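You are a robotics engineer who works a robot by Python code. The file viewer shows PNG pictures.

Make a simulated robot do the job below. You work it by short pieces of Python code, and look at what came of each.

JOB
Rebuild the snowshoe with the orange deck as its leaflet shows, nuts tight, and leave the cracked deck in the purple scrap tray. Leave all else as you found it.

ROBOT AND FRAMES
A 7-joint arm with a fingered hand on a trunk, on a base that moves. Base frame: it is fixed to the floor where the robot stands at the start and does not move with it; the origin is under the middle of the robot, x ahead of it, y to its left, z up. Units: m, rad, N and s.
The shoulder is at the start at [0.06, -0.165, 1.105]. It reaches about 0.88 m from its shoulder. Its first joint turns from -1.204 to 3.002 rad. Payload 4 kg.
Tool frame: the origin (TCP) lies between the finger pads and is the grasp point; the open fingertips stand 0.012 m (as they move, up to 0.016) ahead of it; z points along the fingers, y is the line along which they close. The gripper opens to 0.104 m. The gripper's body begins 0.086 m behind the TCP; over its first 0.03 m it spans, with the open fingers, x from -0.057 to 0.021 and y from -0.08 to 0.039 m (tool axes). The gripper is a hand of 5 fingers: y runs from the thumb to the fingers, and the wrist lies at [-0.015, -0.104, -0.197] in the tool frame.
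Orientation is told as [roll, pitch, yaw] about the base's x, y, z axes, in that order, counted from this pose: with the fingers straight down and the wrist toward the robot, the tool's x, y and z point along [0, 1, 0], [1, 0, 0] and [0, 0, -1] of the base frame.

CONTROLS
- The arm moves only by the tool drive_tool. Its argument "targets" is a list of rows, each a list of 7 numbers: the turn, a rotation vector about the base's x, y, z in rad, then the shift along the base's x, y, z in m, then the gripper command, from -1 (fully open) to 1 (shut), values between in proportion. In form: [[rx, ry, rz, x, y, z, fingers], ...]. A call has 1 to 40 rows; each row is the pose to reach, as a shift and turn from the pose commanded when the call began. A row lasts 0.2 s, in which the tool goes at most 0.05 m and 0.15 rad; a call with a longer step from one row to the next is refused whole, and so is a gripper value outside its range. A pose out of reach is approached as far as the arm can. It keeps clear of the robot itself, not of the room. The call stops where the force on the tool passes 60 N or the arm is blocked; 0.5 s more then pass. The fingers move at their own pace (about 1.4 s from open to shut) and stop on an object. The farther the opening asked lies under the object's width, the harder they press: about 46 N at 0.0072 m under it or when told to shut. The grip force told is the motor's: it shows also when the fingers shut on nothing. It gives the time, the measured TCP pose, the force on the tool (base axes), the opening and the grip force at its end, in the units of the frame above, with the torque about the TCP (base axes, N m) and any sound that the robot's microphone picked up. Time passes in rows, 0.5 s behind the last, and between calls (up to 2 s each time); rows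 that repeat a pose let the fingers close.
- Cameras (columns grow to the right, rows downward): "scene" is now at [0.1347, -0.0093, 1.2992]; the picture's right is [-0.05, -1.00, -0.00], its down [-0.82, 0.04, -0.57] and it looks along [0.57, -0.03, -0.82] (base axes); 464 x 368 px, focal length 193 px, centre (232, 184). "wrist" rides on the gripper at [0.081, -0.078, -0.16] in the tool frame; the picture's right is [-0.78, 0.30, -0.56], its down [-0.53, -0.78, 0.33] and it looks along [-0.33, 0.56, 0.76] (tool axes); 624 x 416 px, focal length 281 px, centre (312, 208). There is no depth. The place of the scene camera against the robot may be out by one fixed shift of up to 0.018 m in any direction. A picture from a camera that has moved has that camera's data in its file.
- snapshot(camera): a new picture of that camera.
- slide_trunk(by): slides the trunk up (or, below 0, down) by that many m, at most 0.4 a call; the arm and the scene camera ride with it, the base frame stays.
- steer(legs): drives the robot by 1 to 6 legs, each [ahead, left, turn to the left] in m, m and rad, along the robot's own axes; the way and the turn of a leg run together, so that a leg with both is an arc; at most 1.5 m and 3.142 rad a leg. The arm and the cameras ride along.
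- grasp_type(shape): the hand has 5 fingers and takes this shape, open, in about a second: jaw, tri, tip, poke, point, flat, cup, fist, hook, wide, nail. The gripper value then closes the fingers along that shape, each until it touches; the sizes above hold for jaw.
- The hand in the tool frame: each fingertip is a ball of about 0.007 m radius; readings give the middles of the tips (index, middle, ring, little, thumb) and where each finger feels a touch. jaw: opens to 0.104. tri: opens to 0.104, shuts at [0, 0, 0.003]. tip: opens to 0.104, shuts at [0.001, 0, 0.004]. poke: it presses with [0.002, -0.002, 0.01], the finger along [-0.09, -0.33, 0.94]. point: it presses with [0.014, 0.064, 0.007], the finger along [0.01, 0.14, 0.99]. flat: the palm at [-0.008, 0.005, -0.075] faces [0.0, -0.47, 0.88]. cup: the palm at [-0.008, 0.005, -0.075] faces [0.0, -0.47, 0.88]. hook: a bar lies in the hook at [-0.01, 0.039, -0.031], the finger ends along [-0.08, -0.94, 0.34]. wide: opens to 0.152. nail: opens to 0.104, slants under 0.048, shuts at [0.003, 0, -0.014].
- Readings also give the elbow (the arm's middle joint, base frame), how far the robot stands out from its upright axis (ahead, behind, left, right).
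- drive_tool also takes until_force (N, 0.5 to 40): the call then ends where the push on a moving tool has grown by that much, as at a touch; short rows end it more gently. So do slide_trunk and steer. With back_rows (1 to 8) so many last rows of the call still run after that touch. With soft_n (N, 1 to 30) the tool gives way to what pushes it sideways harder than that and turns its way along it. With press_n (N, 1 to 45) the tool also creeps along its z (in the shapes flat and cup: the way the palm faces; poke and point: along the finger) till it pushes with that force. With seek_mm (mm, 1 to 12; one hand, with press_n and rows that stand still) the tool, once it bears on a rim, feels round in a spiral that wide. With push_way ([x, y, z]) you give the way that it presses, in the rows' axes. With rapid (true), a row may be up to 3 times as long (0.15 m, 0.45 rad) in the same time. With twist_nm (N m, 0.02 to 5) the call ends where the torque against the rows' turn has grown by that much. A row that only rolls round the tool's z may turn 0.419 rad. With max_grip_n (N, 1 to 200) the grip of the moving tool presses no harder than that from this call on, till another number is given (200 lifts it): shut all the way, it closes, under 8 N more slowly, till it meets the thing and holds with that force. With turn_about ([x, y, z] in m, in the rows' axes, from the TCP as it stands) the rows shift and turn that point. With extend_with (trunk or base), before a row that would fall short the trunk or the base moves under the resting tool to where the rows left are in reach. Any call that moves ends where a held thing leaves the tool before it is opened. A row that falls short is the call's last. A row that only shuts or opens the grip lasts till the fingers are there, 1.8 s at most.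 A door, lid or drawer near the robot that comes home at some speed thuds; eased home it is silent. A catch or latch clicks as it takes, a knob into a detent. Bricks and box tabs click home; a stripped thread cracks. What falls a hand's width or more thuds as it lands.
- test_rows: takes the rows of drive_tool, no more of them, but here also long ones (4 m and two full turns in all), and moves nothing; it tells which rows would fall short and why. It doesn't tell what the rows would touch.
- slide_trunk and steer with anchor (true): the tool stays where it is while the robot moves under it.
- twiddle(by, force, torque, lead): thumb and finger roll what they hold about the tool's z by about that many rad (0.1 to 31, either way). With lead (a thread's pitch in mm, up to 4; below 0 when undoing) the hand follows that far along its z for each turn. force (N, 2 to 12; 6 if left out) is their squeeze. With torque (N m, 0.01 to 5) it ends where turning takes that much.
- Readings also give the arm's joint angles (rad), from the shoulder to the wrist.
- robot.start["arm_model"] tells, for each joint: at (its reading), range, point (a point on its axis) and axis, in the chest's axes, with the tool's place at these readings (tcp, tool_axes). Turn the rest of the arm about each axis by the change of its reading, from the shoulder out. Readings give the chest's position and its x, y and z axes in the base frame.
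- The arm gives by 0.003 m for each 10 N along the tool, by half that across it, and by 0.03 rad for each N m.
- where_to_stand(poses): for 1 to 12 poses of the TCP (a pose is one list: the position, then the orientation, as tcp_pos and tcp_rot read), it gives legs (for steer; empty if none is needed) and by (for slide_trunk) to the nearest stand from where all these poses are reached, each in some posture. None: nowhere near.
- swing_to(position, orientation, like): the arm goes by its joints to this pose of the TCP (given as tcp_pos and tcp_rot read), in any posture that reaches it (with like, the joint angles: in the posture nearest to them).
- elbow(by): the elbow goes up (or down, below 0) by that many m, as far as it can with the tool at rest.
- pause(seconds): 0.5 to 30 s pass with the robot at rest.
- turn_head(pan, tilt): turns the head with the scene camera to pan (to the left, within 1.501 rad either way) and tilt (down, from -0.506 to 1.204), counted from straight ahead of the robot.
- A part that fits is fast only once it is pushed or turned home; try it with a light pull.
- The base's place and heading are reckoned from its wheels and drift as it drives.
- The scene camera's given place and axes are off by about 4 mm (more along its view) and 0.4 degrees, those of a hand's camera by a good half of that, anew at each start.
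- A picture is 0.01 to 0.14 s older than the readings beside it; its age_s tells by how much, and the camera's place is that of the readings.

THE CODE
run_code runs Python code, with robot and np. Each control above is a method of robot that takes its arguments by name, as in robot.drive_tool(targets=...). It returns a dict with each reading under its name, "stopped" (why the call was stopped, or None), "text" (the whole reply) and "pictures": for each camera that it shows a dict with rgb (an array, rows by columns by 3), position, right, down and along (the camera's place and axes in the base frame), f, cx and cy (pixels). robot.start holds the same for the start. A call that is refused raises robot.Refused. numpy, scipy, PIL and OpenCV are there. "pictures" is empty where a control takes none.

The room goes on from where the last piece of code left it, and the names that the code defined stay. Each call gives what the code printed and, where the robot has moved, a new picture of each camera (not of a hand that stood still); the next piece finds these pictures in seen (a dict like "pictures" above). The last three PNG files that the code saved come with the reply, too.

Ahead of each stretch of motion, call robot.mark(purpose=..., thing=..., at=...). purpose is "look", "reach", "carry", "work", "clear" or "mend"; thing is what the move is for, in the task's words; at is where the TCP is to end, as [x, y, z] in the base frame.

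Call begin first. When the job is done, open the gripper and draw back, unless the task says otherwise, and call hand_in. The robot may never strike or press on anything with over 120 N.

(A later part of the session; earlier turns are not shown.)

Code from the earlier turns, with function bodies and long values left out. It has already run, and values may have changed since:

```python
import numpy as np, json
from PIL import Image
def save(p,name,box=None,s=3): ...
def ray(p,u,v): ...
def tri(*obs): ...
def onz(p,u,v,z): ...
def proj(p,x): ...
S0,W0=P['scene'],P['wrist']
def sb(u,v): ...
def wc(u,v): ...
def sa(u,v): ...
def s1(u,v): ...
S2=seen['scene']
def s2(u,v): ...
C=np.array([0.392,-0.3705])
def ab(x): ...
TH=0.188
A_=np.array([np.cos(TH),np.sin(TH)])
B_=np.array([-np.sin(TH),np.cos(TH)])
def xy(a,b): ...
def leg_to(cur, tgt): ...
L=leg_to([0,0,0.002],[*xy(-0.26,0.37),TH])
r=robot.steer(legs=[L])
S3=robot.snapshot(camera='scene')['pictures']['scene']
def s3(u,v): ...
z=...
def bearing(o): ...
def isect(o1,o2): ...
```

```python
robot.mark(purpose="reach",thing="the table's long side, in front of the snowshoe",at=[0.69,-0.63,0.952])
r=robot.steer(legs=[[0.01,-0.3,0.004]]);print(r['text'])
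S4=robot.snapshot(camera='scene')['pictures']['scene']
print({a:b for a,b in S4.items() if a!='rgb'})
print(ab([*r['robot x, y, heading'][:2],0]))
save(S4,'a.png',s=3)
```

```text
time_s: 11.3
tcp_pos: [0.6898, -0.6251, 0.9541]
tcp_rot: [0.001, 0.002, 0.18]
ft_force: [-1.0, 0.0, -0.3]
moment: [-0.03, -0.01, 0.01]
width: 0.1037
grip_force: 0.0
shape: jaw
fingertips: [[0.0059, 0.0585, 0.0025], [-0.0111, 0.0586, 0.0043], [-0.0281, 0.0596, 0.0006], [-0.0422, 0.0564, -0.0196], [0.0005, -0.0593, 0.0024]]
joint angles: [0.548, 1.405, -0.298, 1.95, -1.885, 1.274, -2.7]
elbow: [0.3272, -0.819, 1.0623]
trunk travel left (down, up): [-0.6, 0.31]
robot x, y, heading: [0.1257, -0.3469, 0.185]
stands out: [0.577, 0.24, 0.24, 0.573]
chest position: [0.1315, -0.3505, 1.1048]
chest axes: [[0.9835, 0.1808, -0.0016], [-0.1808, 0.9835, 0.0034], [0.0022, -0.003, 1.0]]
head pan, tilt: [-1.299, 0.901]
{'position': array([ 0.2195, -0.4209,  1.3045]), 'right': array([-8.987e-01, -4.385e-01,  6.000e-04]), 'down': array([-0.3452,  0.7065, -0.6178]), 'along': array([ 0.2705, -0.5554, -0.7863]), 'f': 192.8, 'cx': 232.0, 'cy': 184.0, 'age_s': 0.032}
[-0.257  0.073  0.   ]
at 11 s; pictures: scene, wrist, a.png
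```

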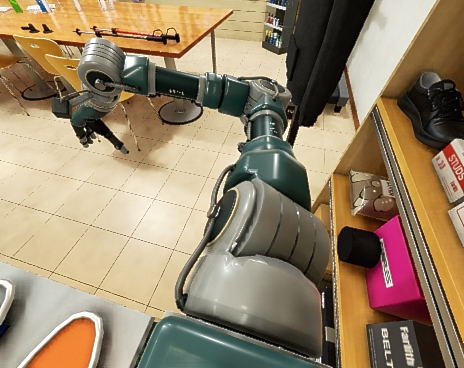

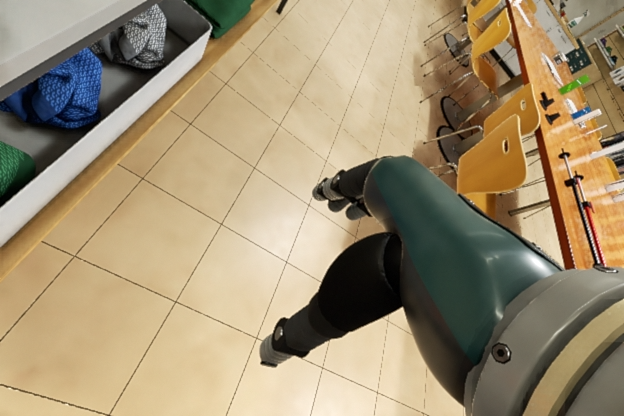

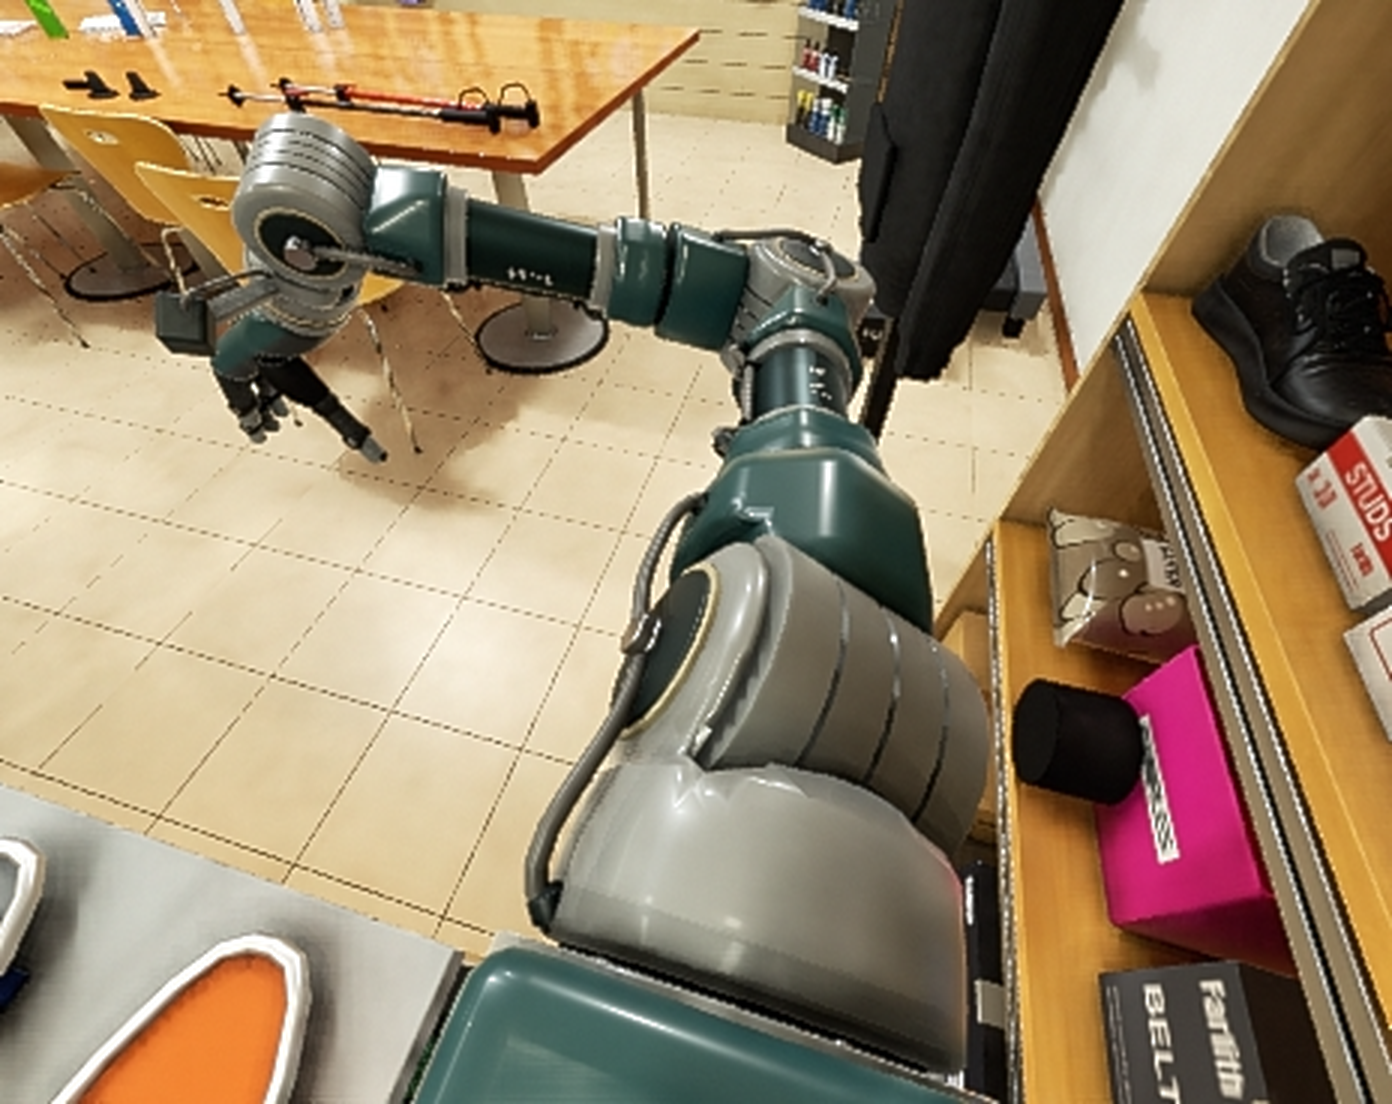

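```python
def s4(u,v): return (S4,u/3,v/3)
print('corner',ab(onz(*s4(461,951),.785)))
for n,o in dict(shelf2=(s1(1010,218),s3(1095,195),s4(1142,293)),pink=(s1(1048,460),s3(1130,457),s4(1197,646)),low=(s3(987,414),s4(1000,521)),strip=(s3(1079,232),s4(1117,338)),bag=(s1(868,283),s4(905,378)),pocket=(s1(828,205),s3(872,180),s4(866,240))).items():
    x,e=tri(*o);print(n,x,e,ab(x))
for o1,o2 in [(s1(822,150),s4(862,180)),(s1(975,30),s4(1105,30))]:
    print(isect(o1,o2))
```

```text
corner [-0.003 -0.003  0.785]
shelf2 [ 0.0421 -1.226   0.9618] [0.0046, 0.0025, 0.0038] [-0.504 -0.775  0.962]
pink [-0.1194 -0.9188  0.7583] [0.0119, 0.0046, 0.0081] [-0.605 -0.443  0.758]
low [ 0.0368 -1.2465  0.5492] [0.0012, 0.0012] [-0.513 -0.794  0.549]
strip [ 0.0369 -1.2292  0.9084] [0.0007, 0.0007] [-0.509 -0.777  0.908]
bag [ 0.2445 -1.1265  0.8546] [0.014, 0.014] [-0.286 -0.715  0.855]
pocket [ 0.4229 -1.5528  0.8249] [0.0082, 0.0065, 0.0018] [-0.191 -1.167  0.825]
[-0.15877517 -1.3045363 ]
[-0.38574794 -0.92639601]
at 11 s; pictures: none, as the robot has not moved
```

```python
robot.mark(purpose="reach",thing="the table's long side, in front of the snowshoe",at=[1.056,-0.346,0.952])
L3=leg_to([*xy(-0.05,-0.33),TH],[*xy(0.28,-0.60),TH+np.pi/2]);print(L3)
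r=robot.steer(legs=[[0.008,-0.345,0],[0.2,-0.06,0],L3]);print(r['text'])
print(ab([*r['robot x, y, heading'][:2],0]))
if not r['stopped']:
    robot.turn_head(pan=-0.2,tilt=0.7)
S5=robot.snapshot(camera='scene')['pictures']['scene']
W5=robot.snapshot(camera='wrist')['pictures']['wrist']
save(S5,'a.png',s=3);save(W5,'b.png',s=2)
```

```text
[0.04712388980384693, -0.47123889803846886, 1.5707963267948966]
time_s: 19.5
tcp_pos: [1.0618, -0.3502, 0.9534]
tcp_rot: [0.003, 0.003, 1.731]
ft_force: [-0.2, 1.0, -0.4]
moment: [0.0, -0.01, 0.0]
width: 0.1037
grip_force: 0.0
shape: jaw
fingertips: [[0.0059, 0.0585, 0.0025], [-0.0111, 0.0586, 0.0043], [-0.0281, 0.0596, 0.0006], [-0.0422, 0.0564, -0.0196], [0.0005, -0.0593, 0.0024]]
joint angles: [0.548, 1.405, -0.297, 1.95, -1.885, 1.274, -2.7]
elbow: [1.2482, -0.7145, 1.0595]
trunk travel left (down, up): [-0.6, 0.31]
robot x, y, heading: [0.772, -0.9018, 1.735]
stands out: [0.576, 0.24, 0.24, 0.573]
chest position: [0.7752, -0.9019, 1.106]
chest axes: [[-0.1602, 0.9871, -0.0014], [-0.9871, -0.1602, 0.0038], [0.0035, 0.0019, 1.0]]
head pan, tilt: [-1.299, 0.901]
cut short: leg 3
[ 0.274 -0.593  0.   ]
at 21 s; pictures: scene, wrist, a.png, b.png
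```

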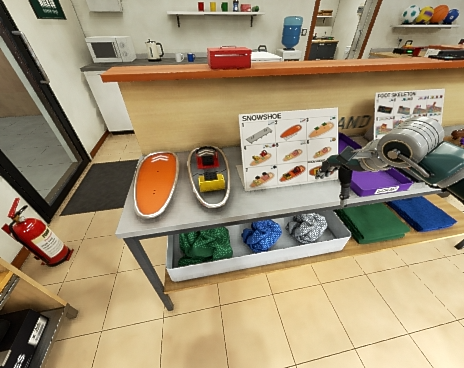

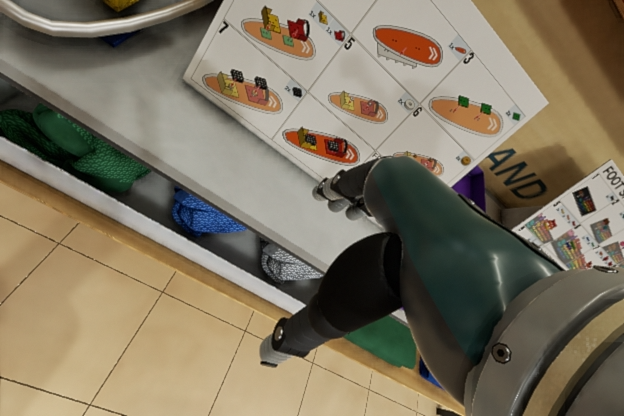

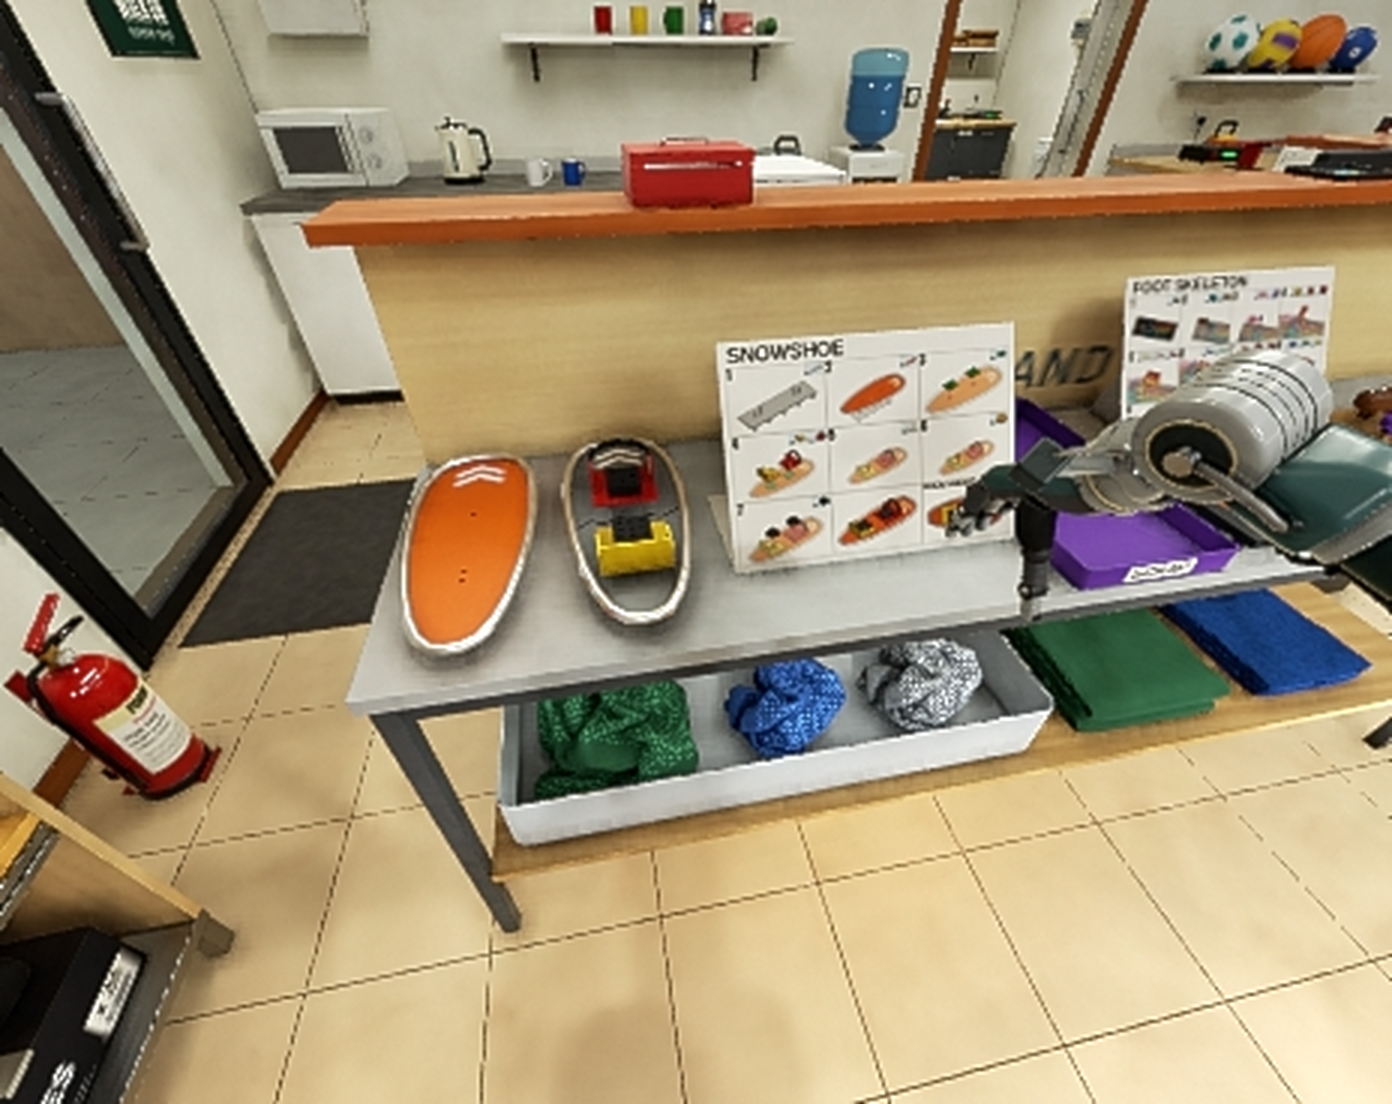

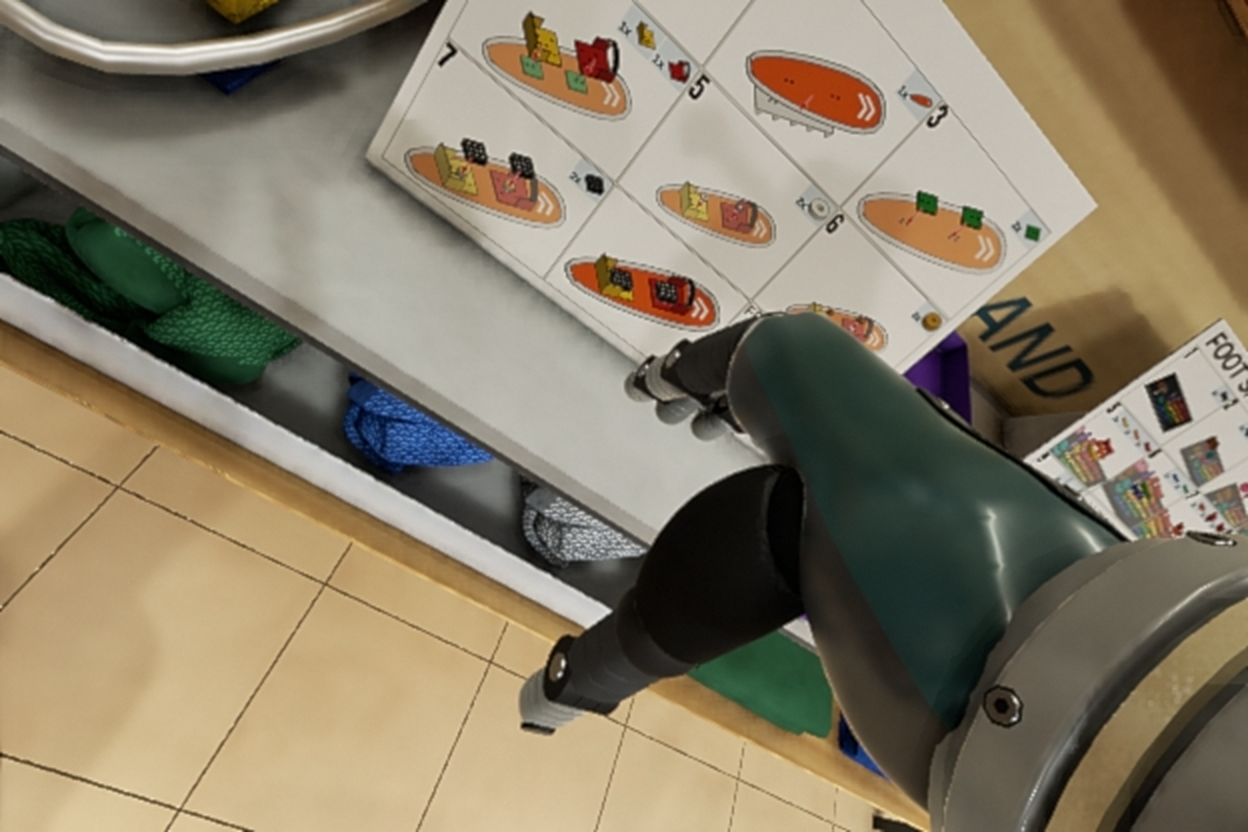

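```python
import cv2
print({k:v for k,v in r.items() if k not in('pictures','text')})
def s5(u,v): return (S5,u/3,v/3)
def w5(u,v): return (W5,u/2,v/2)
for n,o in dict(bl=(s5(738,572),w5(366,157)),tr=(s5(1014,323),w5(1097,206))).items():
    x,e=tri(*o);print(n,x,e,ab(x))
print('corner',ab(onz(*s5(347,700),.785)),ab(onz(*s5(1000,600),.785)),ab(onz(*s5(738,572),.785)))
def virt(p,center,rightv,downv,w,h,ppm,name=None):
    # picture of a plane
    U,V=np.meshgrid((np.arange(int(w*ppm))+.5)/ppm-w/2,(np.arange(int(h*ppm))+.5)/ppm-h/2)
    X=np.array(center)[None,None]+U[...,None]*np.array(rightv)+V[...,None]*np.array(downv)-np.array(p['position'])
    z=X@np.array(p['along']);u=p['cx']+p['f']*(X@np.array(p['right']))/z-.5;v=p['cy']+p['f']*(X@np.array(p['down']))/z-.5
    u[z<=0]=-10
    im=cv2.remap(np.asarray(p['rgb']).astype('uint8'),u.astype('float32'),v.astype('float32'),cv2.INTER_LANCZOS4)
    if name: Image.fromarray(im).save(name)
    return im
bl=tri(s5(738,572),w5(366,157))[0];tr=tri(s5(1014,323),w5(1097,206))[0]
A3=np.r_[A_,0];B3=np.r_[B_,0];Z3=np.array([0,0,1.])
up=(tr-bl)-((tr-bl)@A3)*A3;up/=np.linalg.norm(up)
virt(W5,(bl+tr)/2,A3,-up,.44,.34,3200,'a.png');
save(S5,'b.png',(230,95,350,200),9)
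```

```text
{'stopped': None, 'time_s': 19.5, 'tcp_pos': [1.0618, -0.3502, 0.9534], 'tcp_rot': [0.003, 0.003, 1.731], 'ft_force': [-0.2, 1.0, -0.4], 'moment': [0.0, -0.01, 0.0], 'width': 0.1037, 'grip_force': 0.0, 'shape': 'jaw', 'fingertips': [[0.0059, 0.0585, 0.0025], [-0.0111, 0.0586, 0.0043], [-0.0281, 0.0596, 0.0006], [-0.0422, 0.0564, -0.0196], [0.0005, -0.0593, 0.0024]], 'joint angles': [0.548, 1.405, -0.297, 1.95, -1.885, 1.274, -2.7], 'elbow': [1.2482, -0.7145, 1.0595], 'trunk travel left (down, up)': [-0.6, 0.31], 'robot x, y, heading': [0.772, -0.9018, 1.735], 'stands out': [0.576, 0.24, 0.24, 0.573], 'chest position': [0.7752, -0.9019, 1.106], 'chest axes': [[-0.1602, 0.9871, -0.0014], [-0.9871, -0.1602, 0.0038], [0.0035, 0.0019, 1.0]], 'head pan, tilt': [-1.299, 0.901], 'cut short': 'leg 3'}
bl [ 0.8511 -0.1742  0.7965] [0.0007, 0.0007] [0.488 0.107 0.796]
tr [1.2345 0.0347 1.0487] [0.0041, 0.0041] [0.903 0.241 1.049]
corner [0.011 0.015 0.785] [ 0.81  -0.013  0.785] [0.492 0.118 0.785]
at 21 s; pictures: a.png, b.png
```

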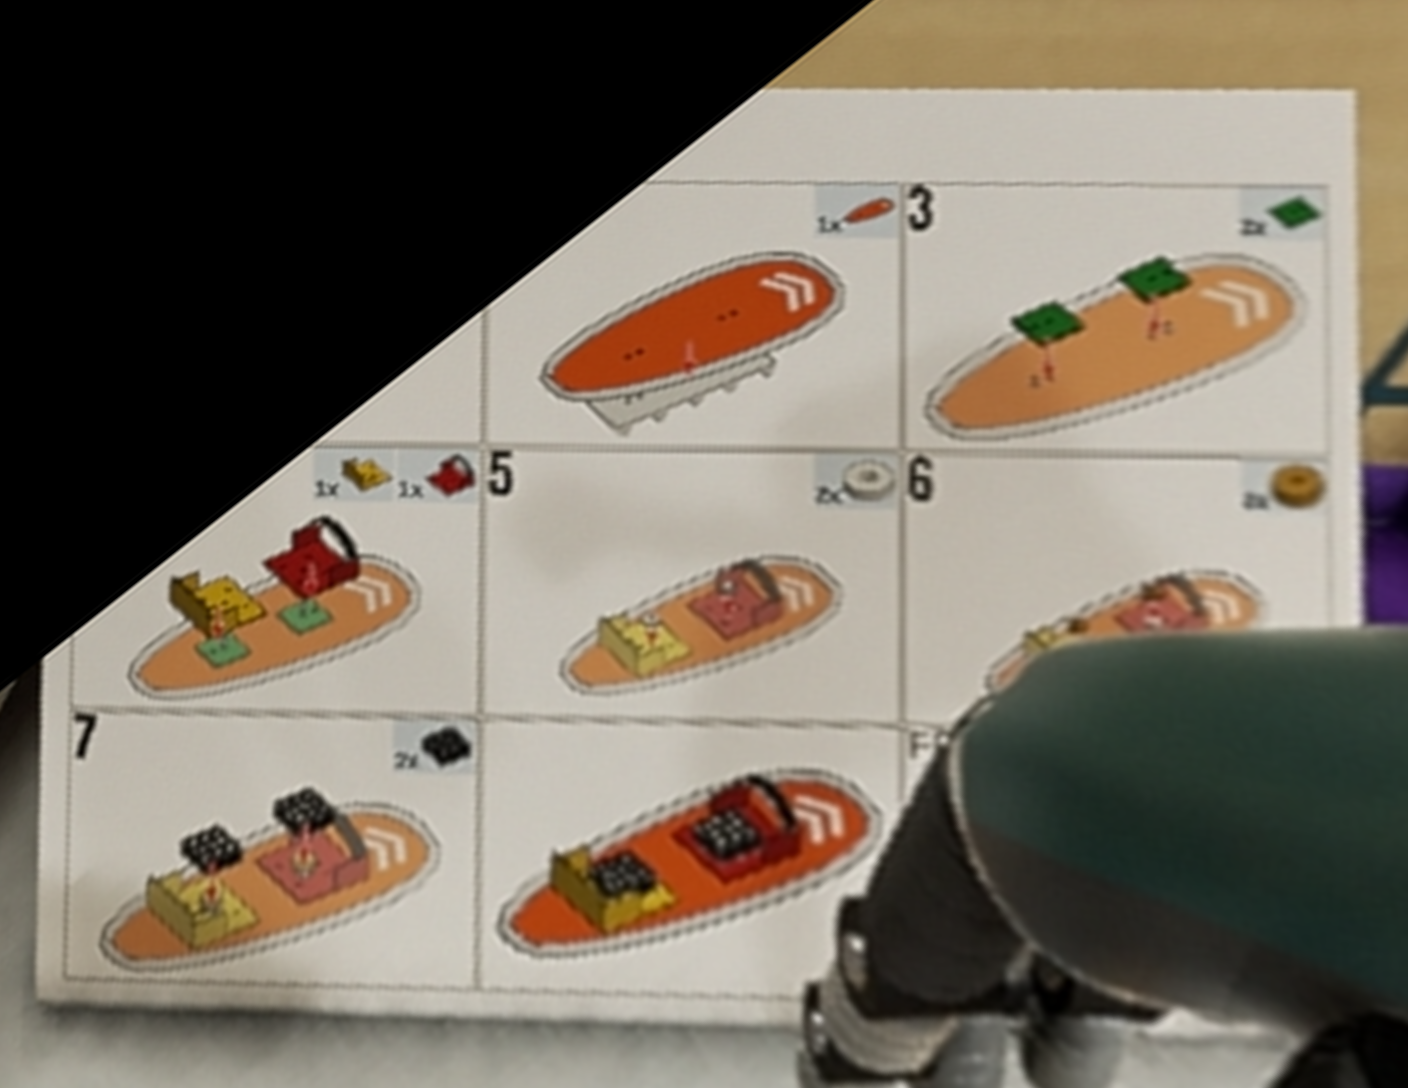

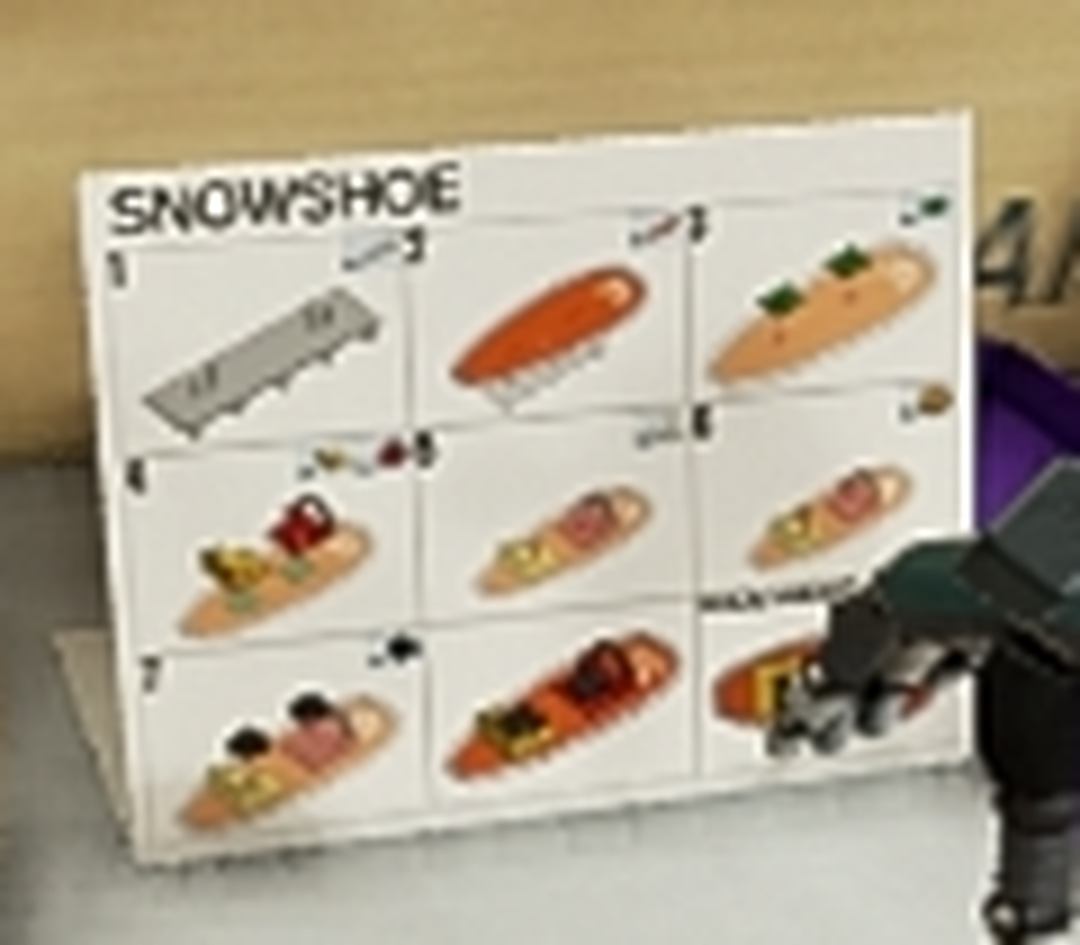

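```python
from scipy.spatial.transform import Rotation as Rot
ZT=0.787
c=onz(*s5(347,700),ZT);e=onz(*s5(1000,598),ZT);e2=onz(*s5(1250,560),ZT)
print(c,e,e2,np.arctan2(*(e-c)[1::-1]))
save(S5,'a.png',(105,130,255,245),9)
save(S5,'b.png',(320,110,464,215),9)
save(S3,'c.png',(0,170,200,368),6)
```

```text
[ 0.401  -0.3547  0.787 ] [ 1.19   -0.2305  0.787 ] [ 1.5732 -0.1721  0.787 ] 0.1561332368538616
at 21 s; pictures: a.png, b.png, c.png
```

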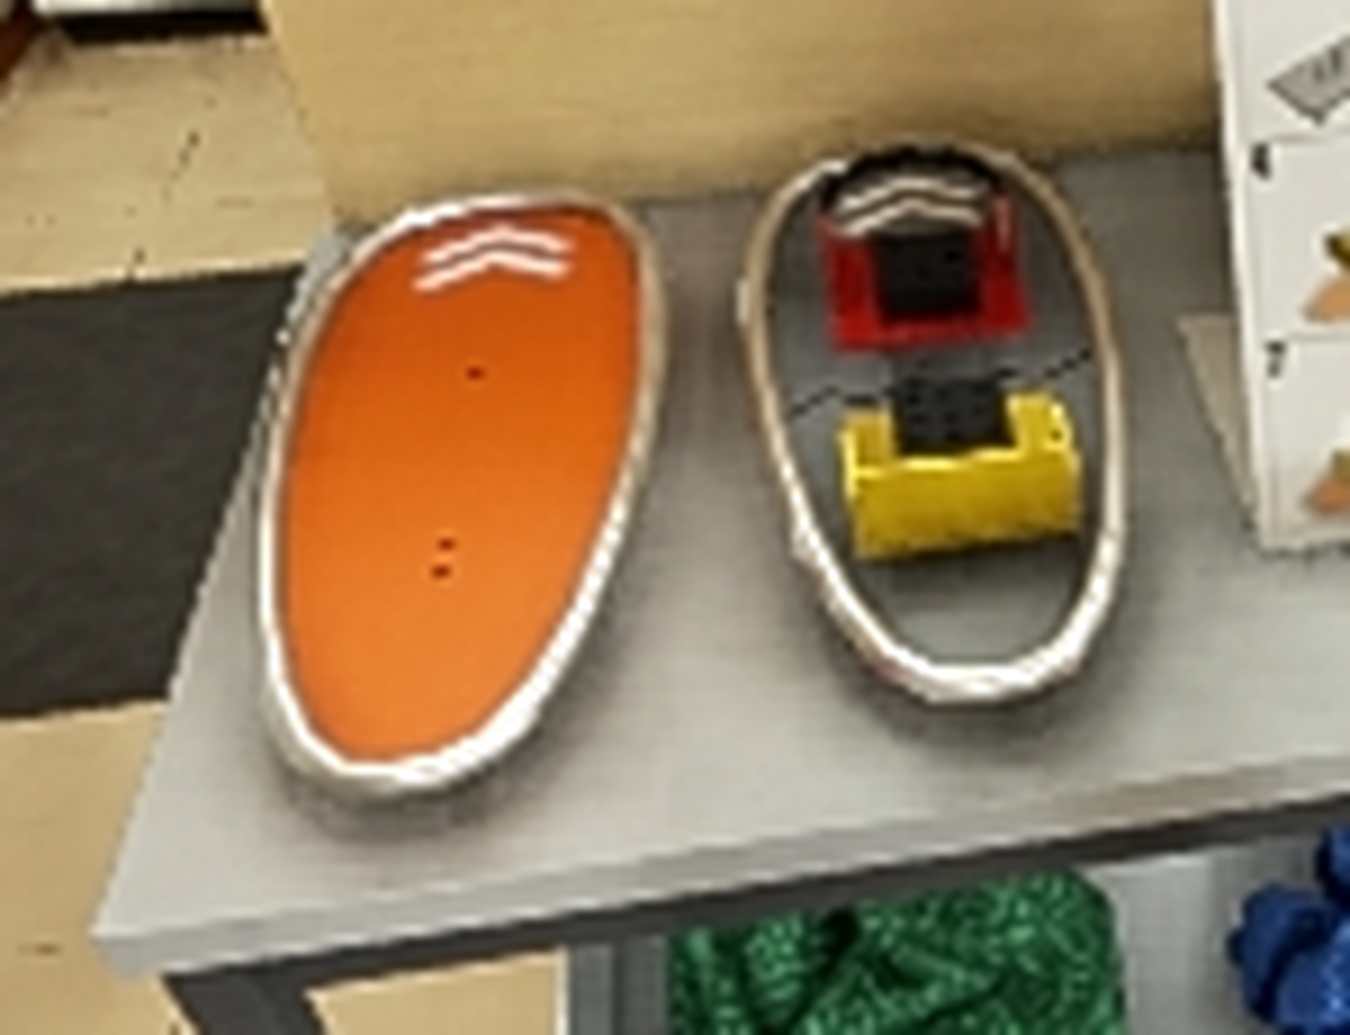

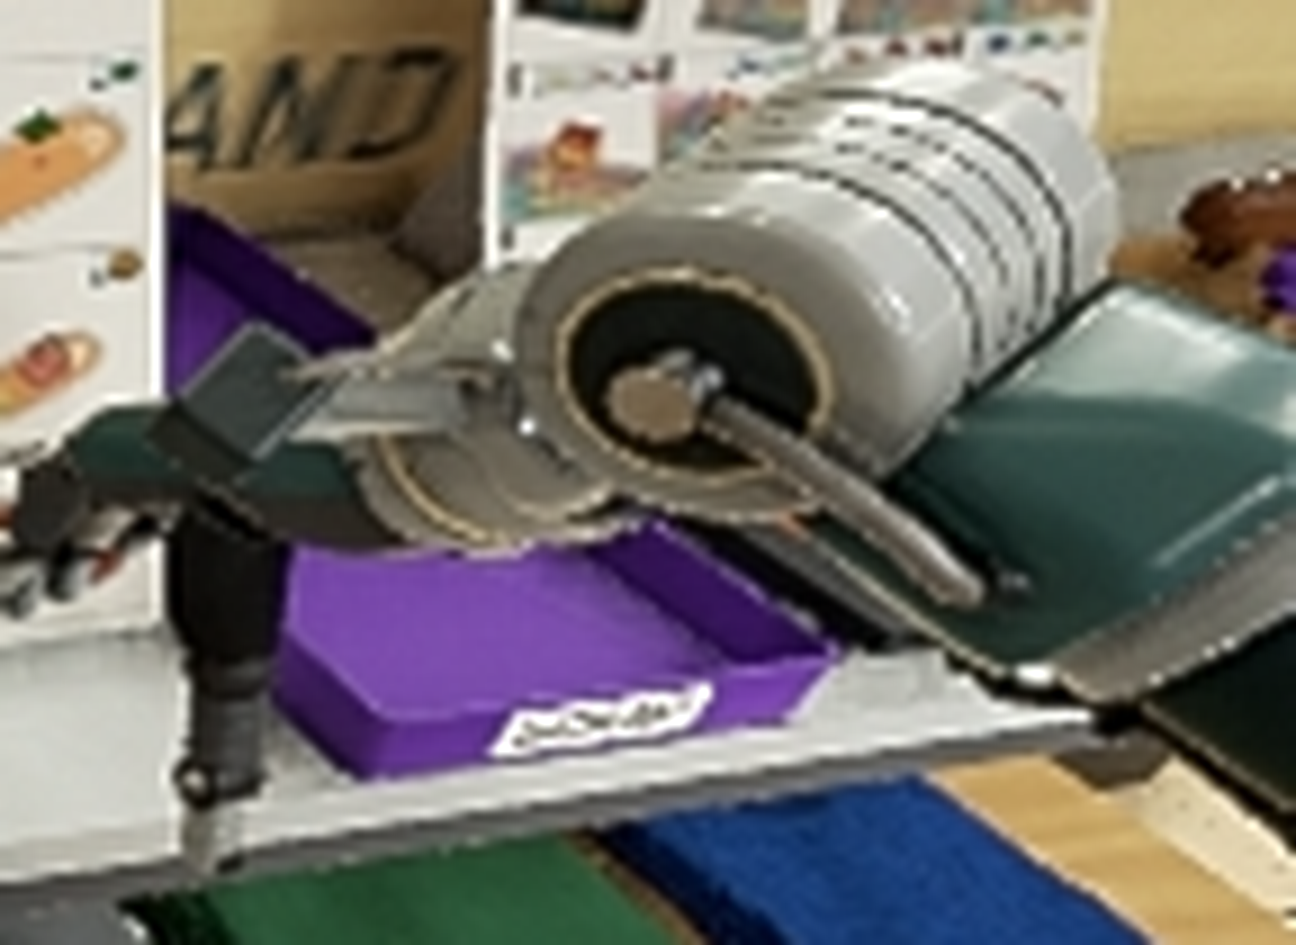

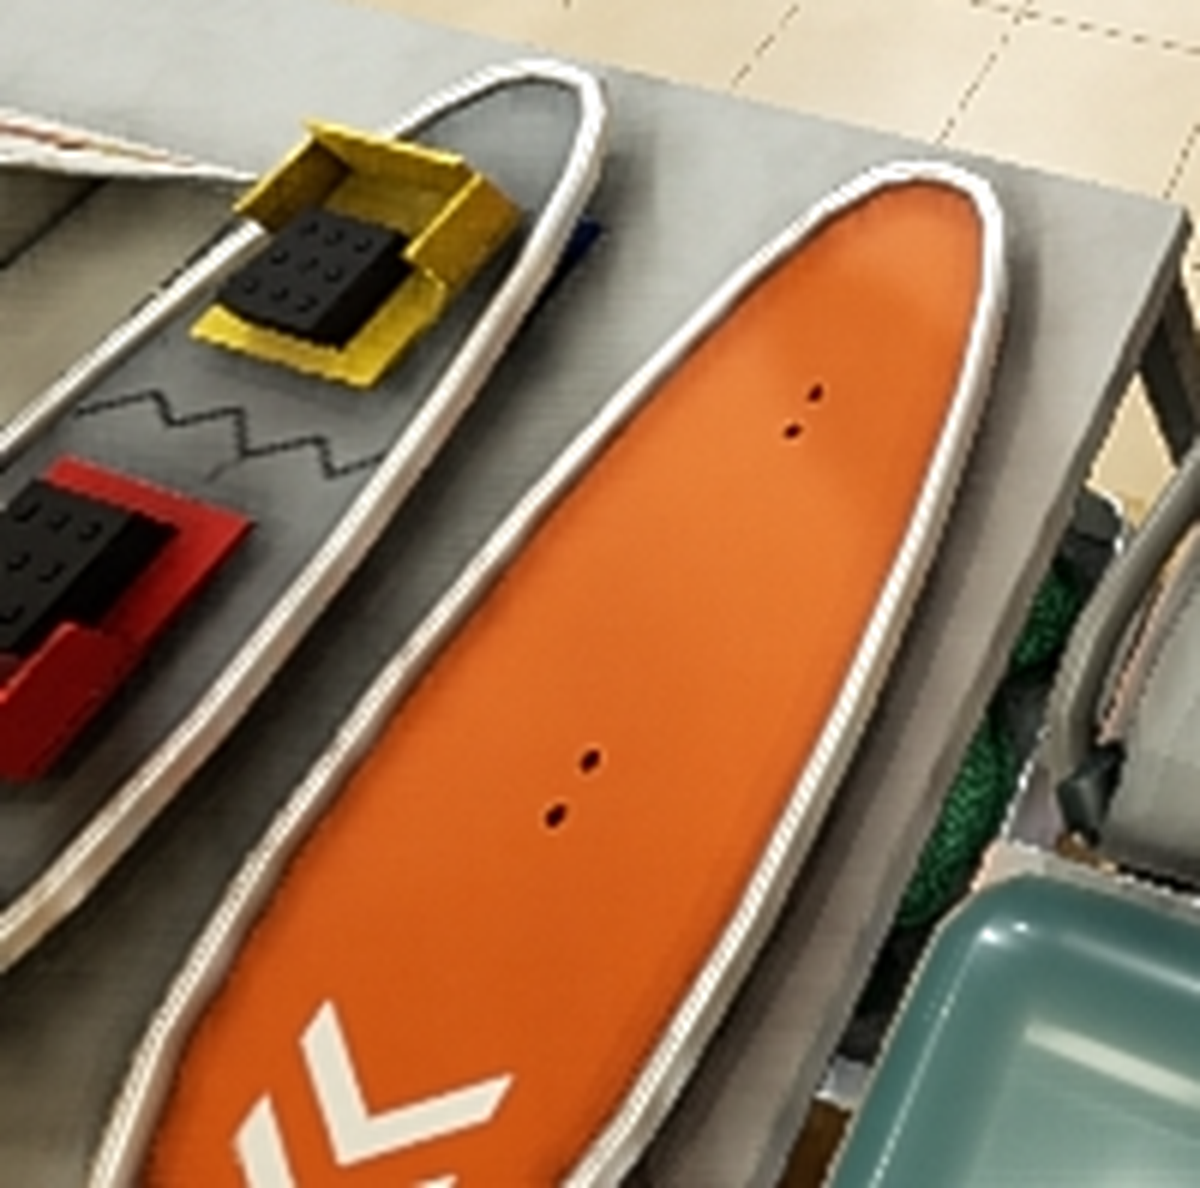

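```python
from PIL import ImageDraw
def top(p,a0,a1,b0,b1,z,ppm,name=None,step=0.02,grid=True):
    A3=np.r_[A_,0];B3=np.r_[B_,0]
    im=virt(p,np.r_[xy((a0+a1)/2,(b0+b1)/2),z],A3,-B3,a1-a0,b1-b0,ppm)
    im=Image.fromarray(im);d=ImageDraw.Draw(im,'RGBA')
    if grid:
        for a in np.arange(np.ceil(a0/step)*step,a1,step):
            d.line([((a-a0)*ppm,0),((a-a0)*ppm,im.height)],fill=(0,255,255,70));d.text(((a-a0)*ppm+2,2),'%.3f'%a,fill=(0,255,255,255))
        for b in np.arange(np.ceil(b0/step)*step,b1,step):
            d.line([(0,(b1-b)*ppm),(im.width,(b1-b)*ppm)],fill=(0,255,255,70));d.text((2,(b1-b)*ppm+2),'%.3f'%b,fill=(0,255,255,255))
    if name: im.save(name)
    return im
top(S0,-0.02,0.55,-0.02,0.52,0.818,2200,'a.png');
top(S3,-0.02,0.55,-0.02,0.52,0.818,2200,'b.png');
def s3b(u,v): return (S3,u/6,170+v/6)
for n,o in dict(h1=(sb(394,949),s1(243,871),s3b(554,816)),h2=(sb(423,944),s1(260,846),s3b(590,761)),h3=(sb(625,902),s1(361,698),s3b(793,431),wc(28,433)),h4=(sb(650,897),s1(372,681),s3b(815,393),wc(83,448))).items():
    x,e=tri(*o);print(n,x,e,ab(x))
C=c[:2].copy();TH=0.156
A_=np.array([np.cos(TH),np.sin(TH)]);B_=np.array([-np.sin(TH),np.cos(TH)])
top(S5,-0.02,1.25,-0.02,0.52,0.79,1100,'c.png',step=0.05);
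```

```text
h1 [ 0.4444 -0.0436  0.8206] [0.0016, 0.0007, 0.001] [0.113 0.311 0.821]
h2 [ 0.447  -0.0611  0.8208] [0.0018, 0.001, 0.0008] [0.112 0.294 0.821]
h3 [ 0.4725 -0.1893  0.816 ] [0.0008, 0.0023, 0.0019, 0.0044] [0.113 0.163 0.816]
h4 [ 0.476  -0.2063  0.816 ] [0.0016, 0.0023, 0.0019, 0.0042] [0.113 0.146 0.816]
at 21 s; pictures: a.png, b.png, c.png
```

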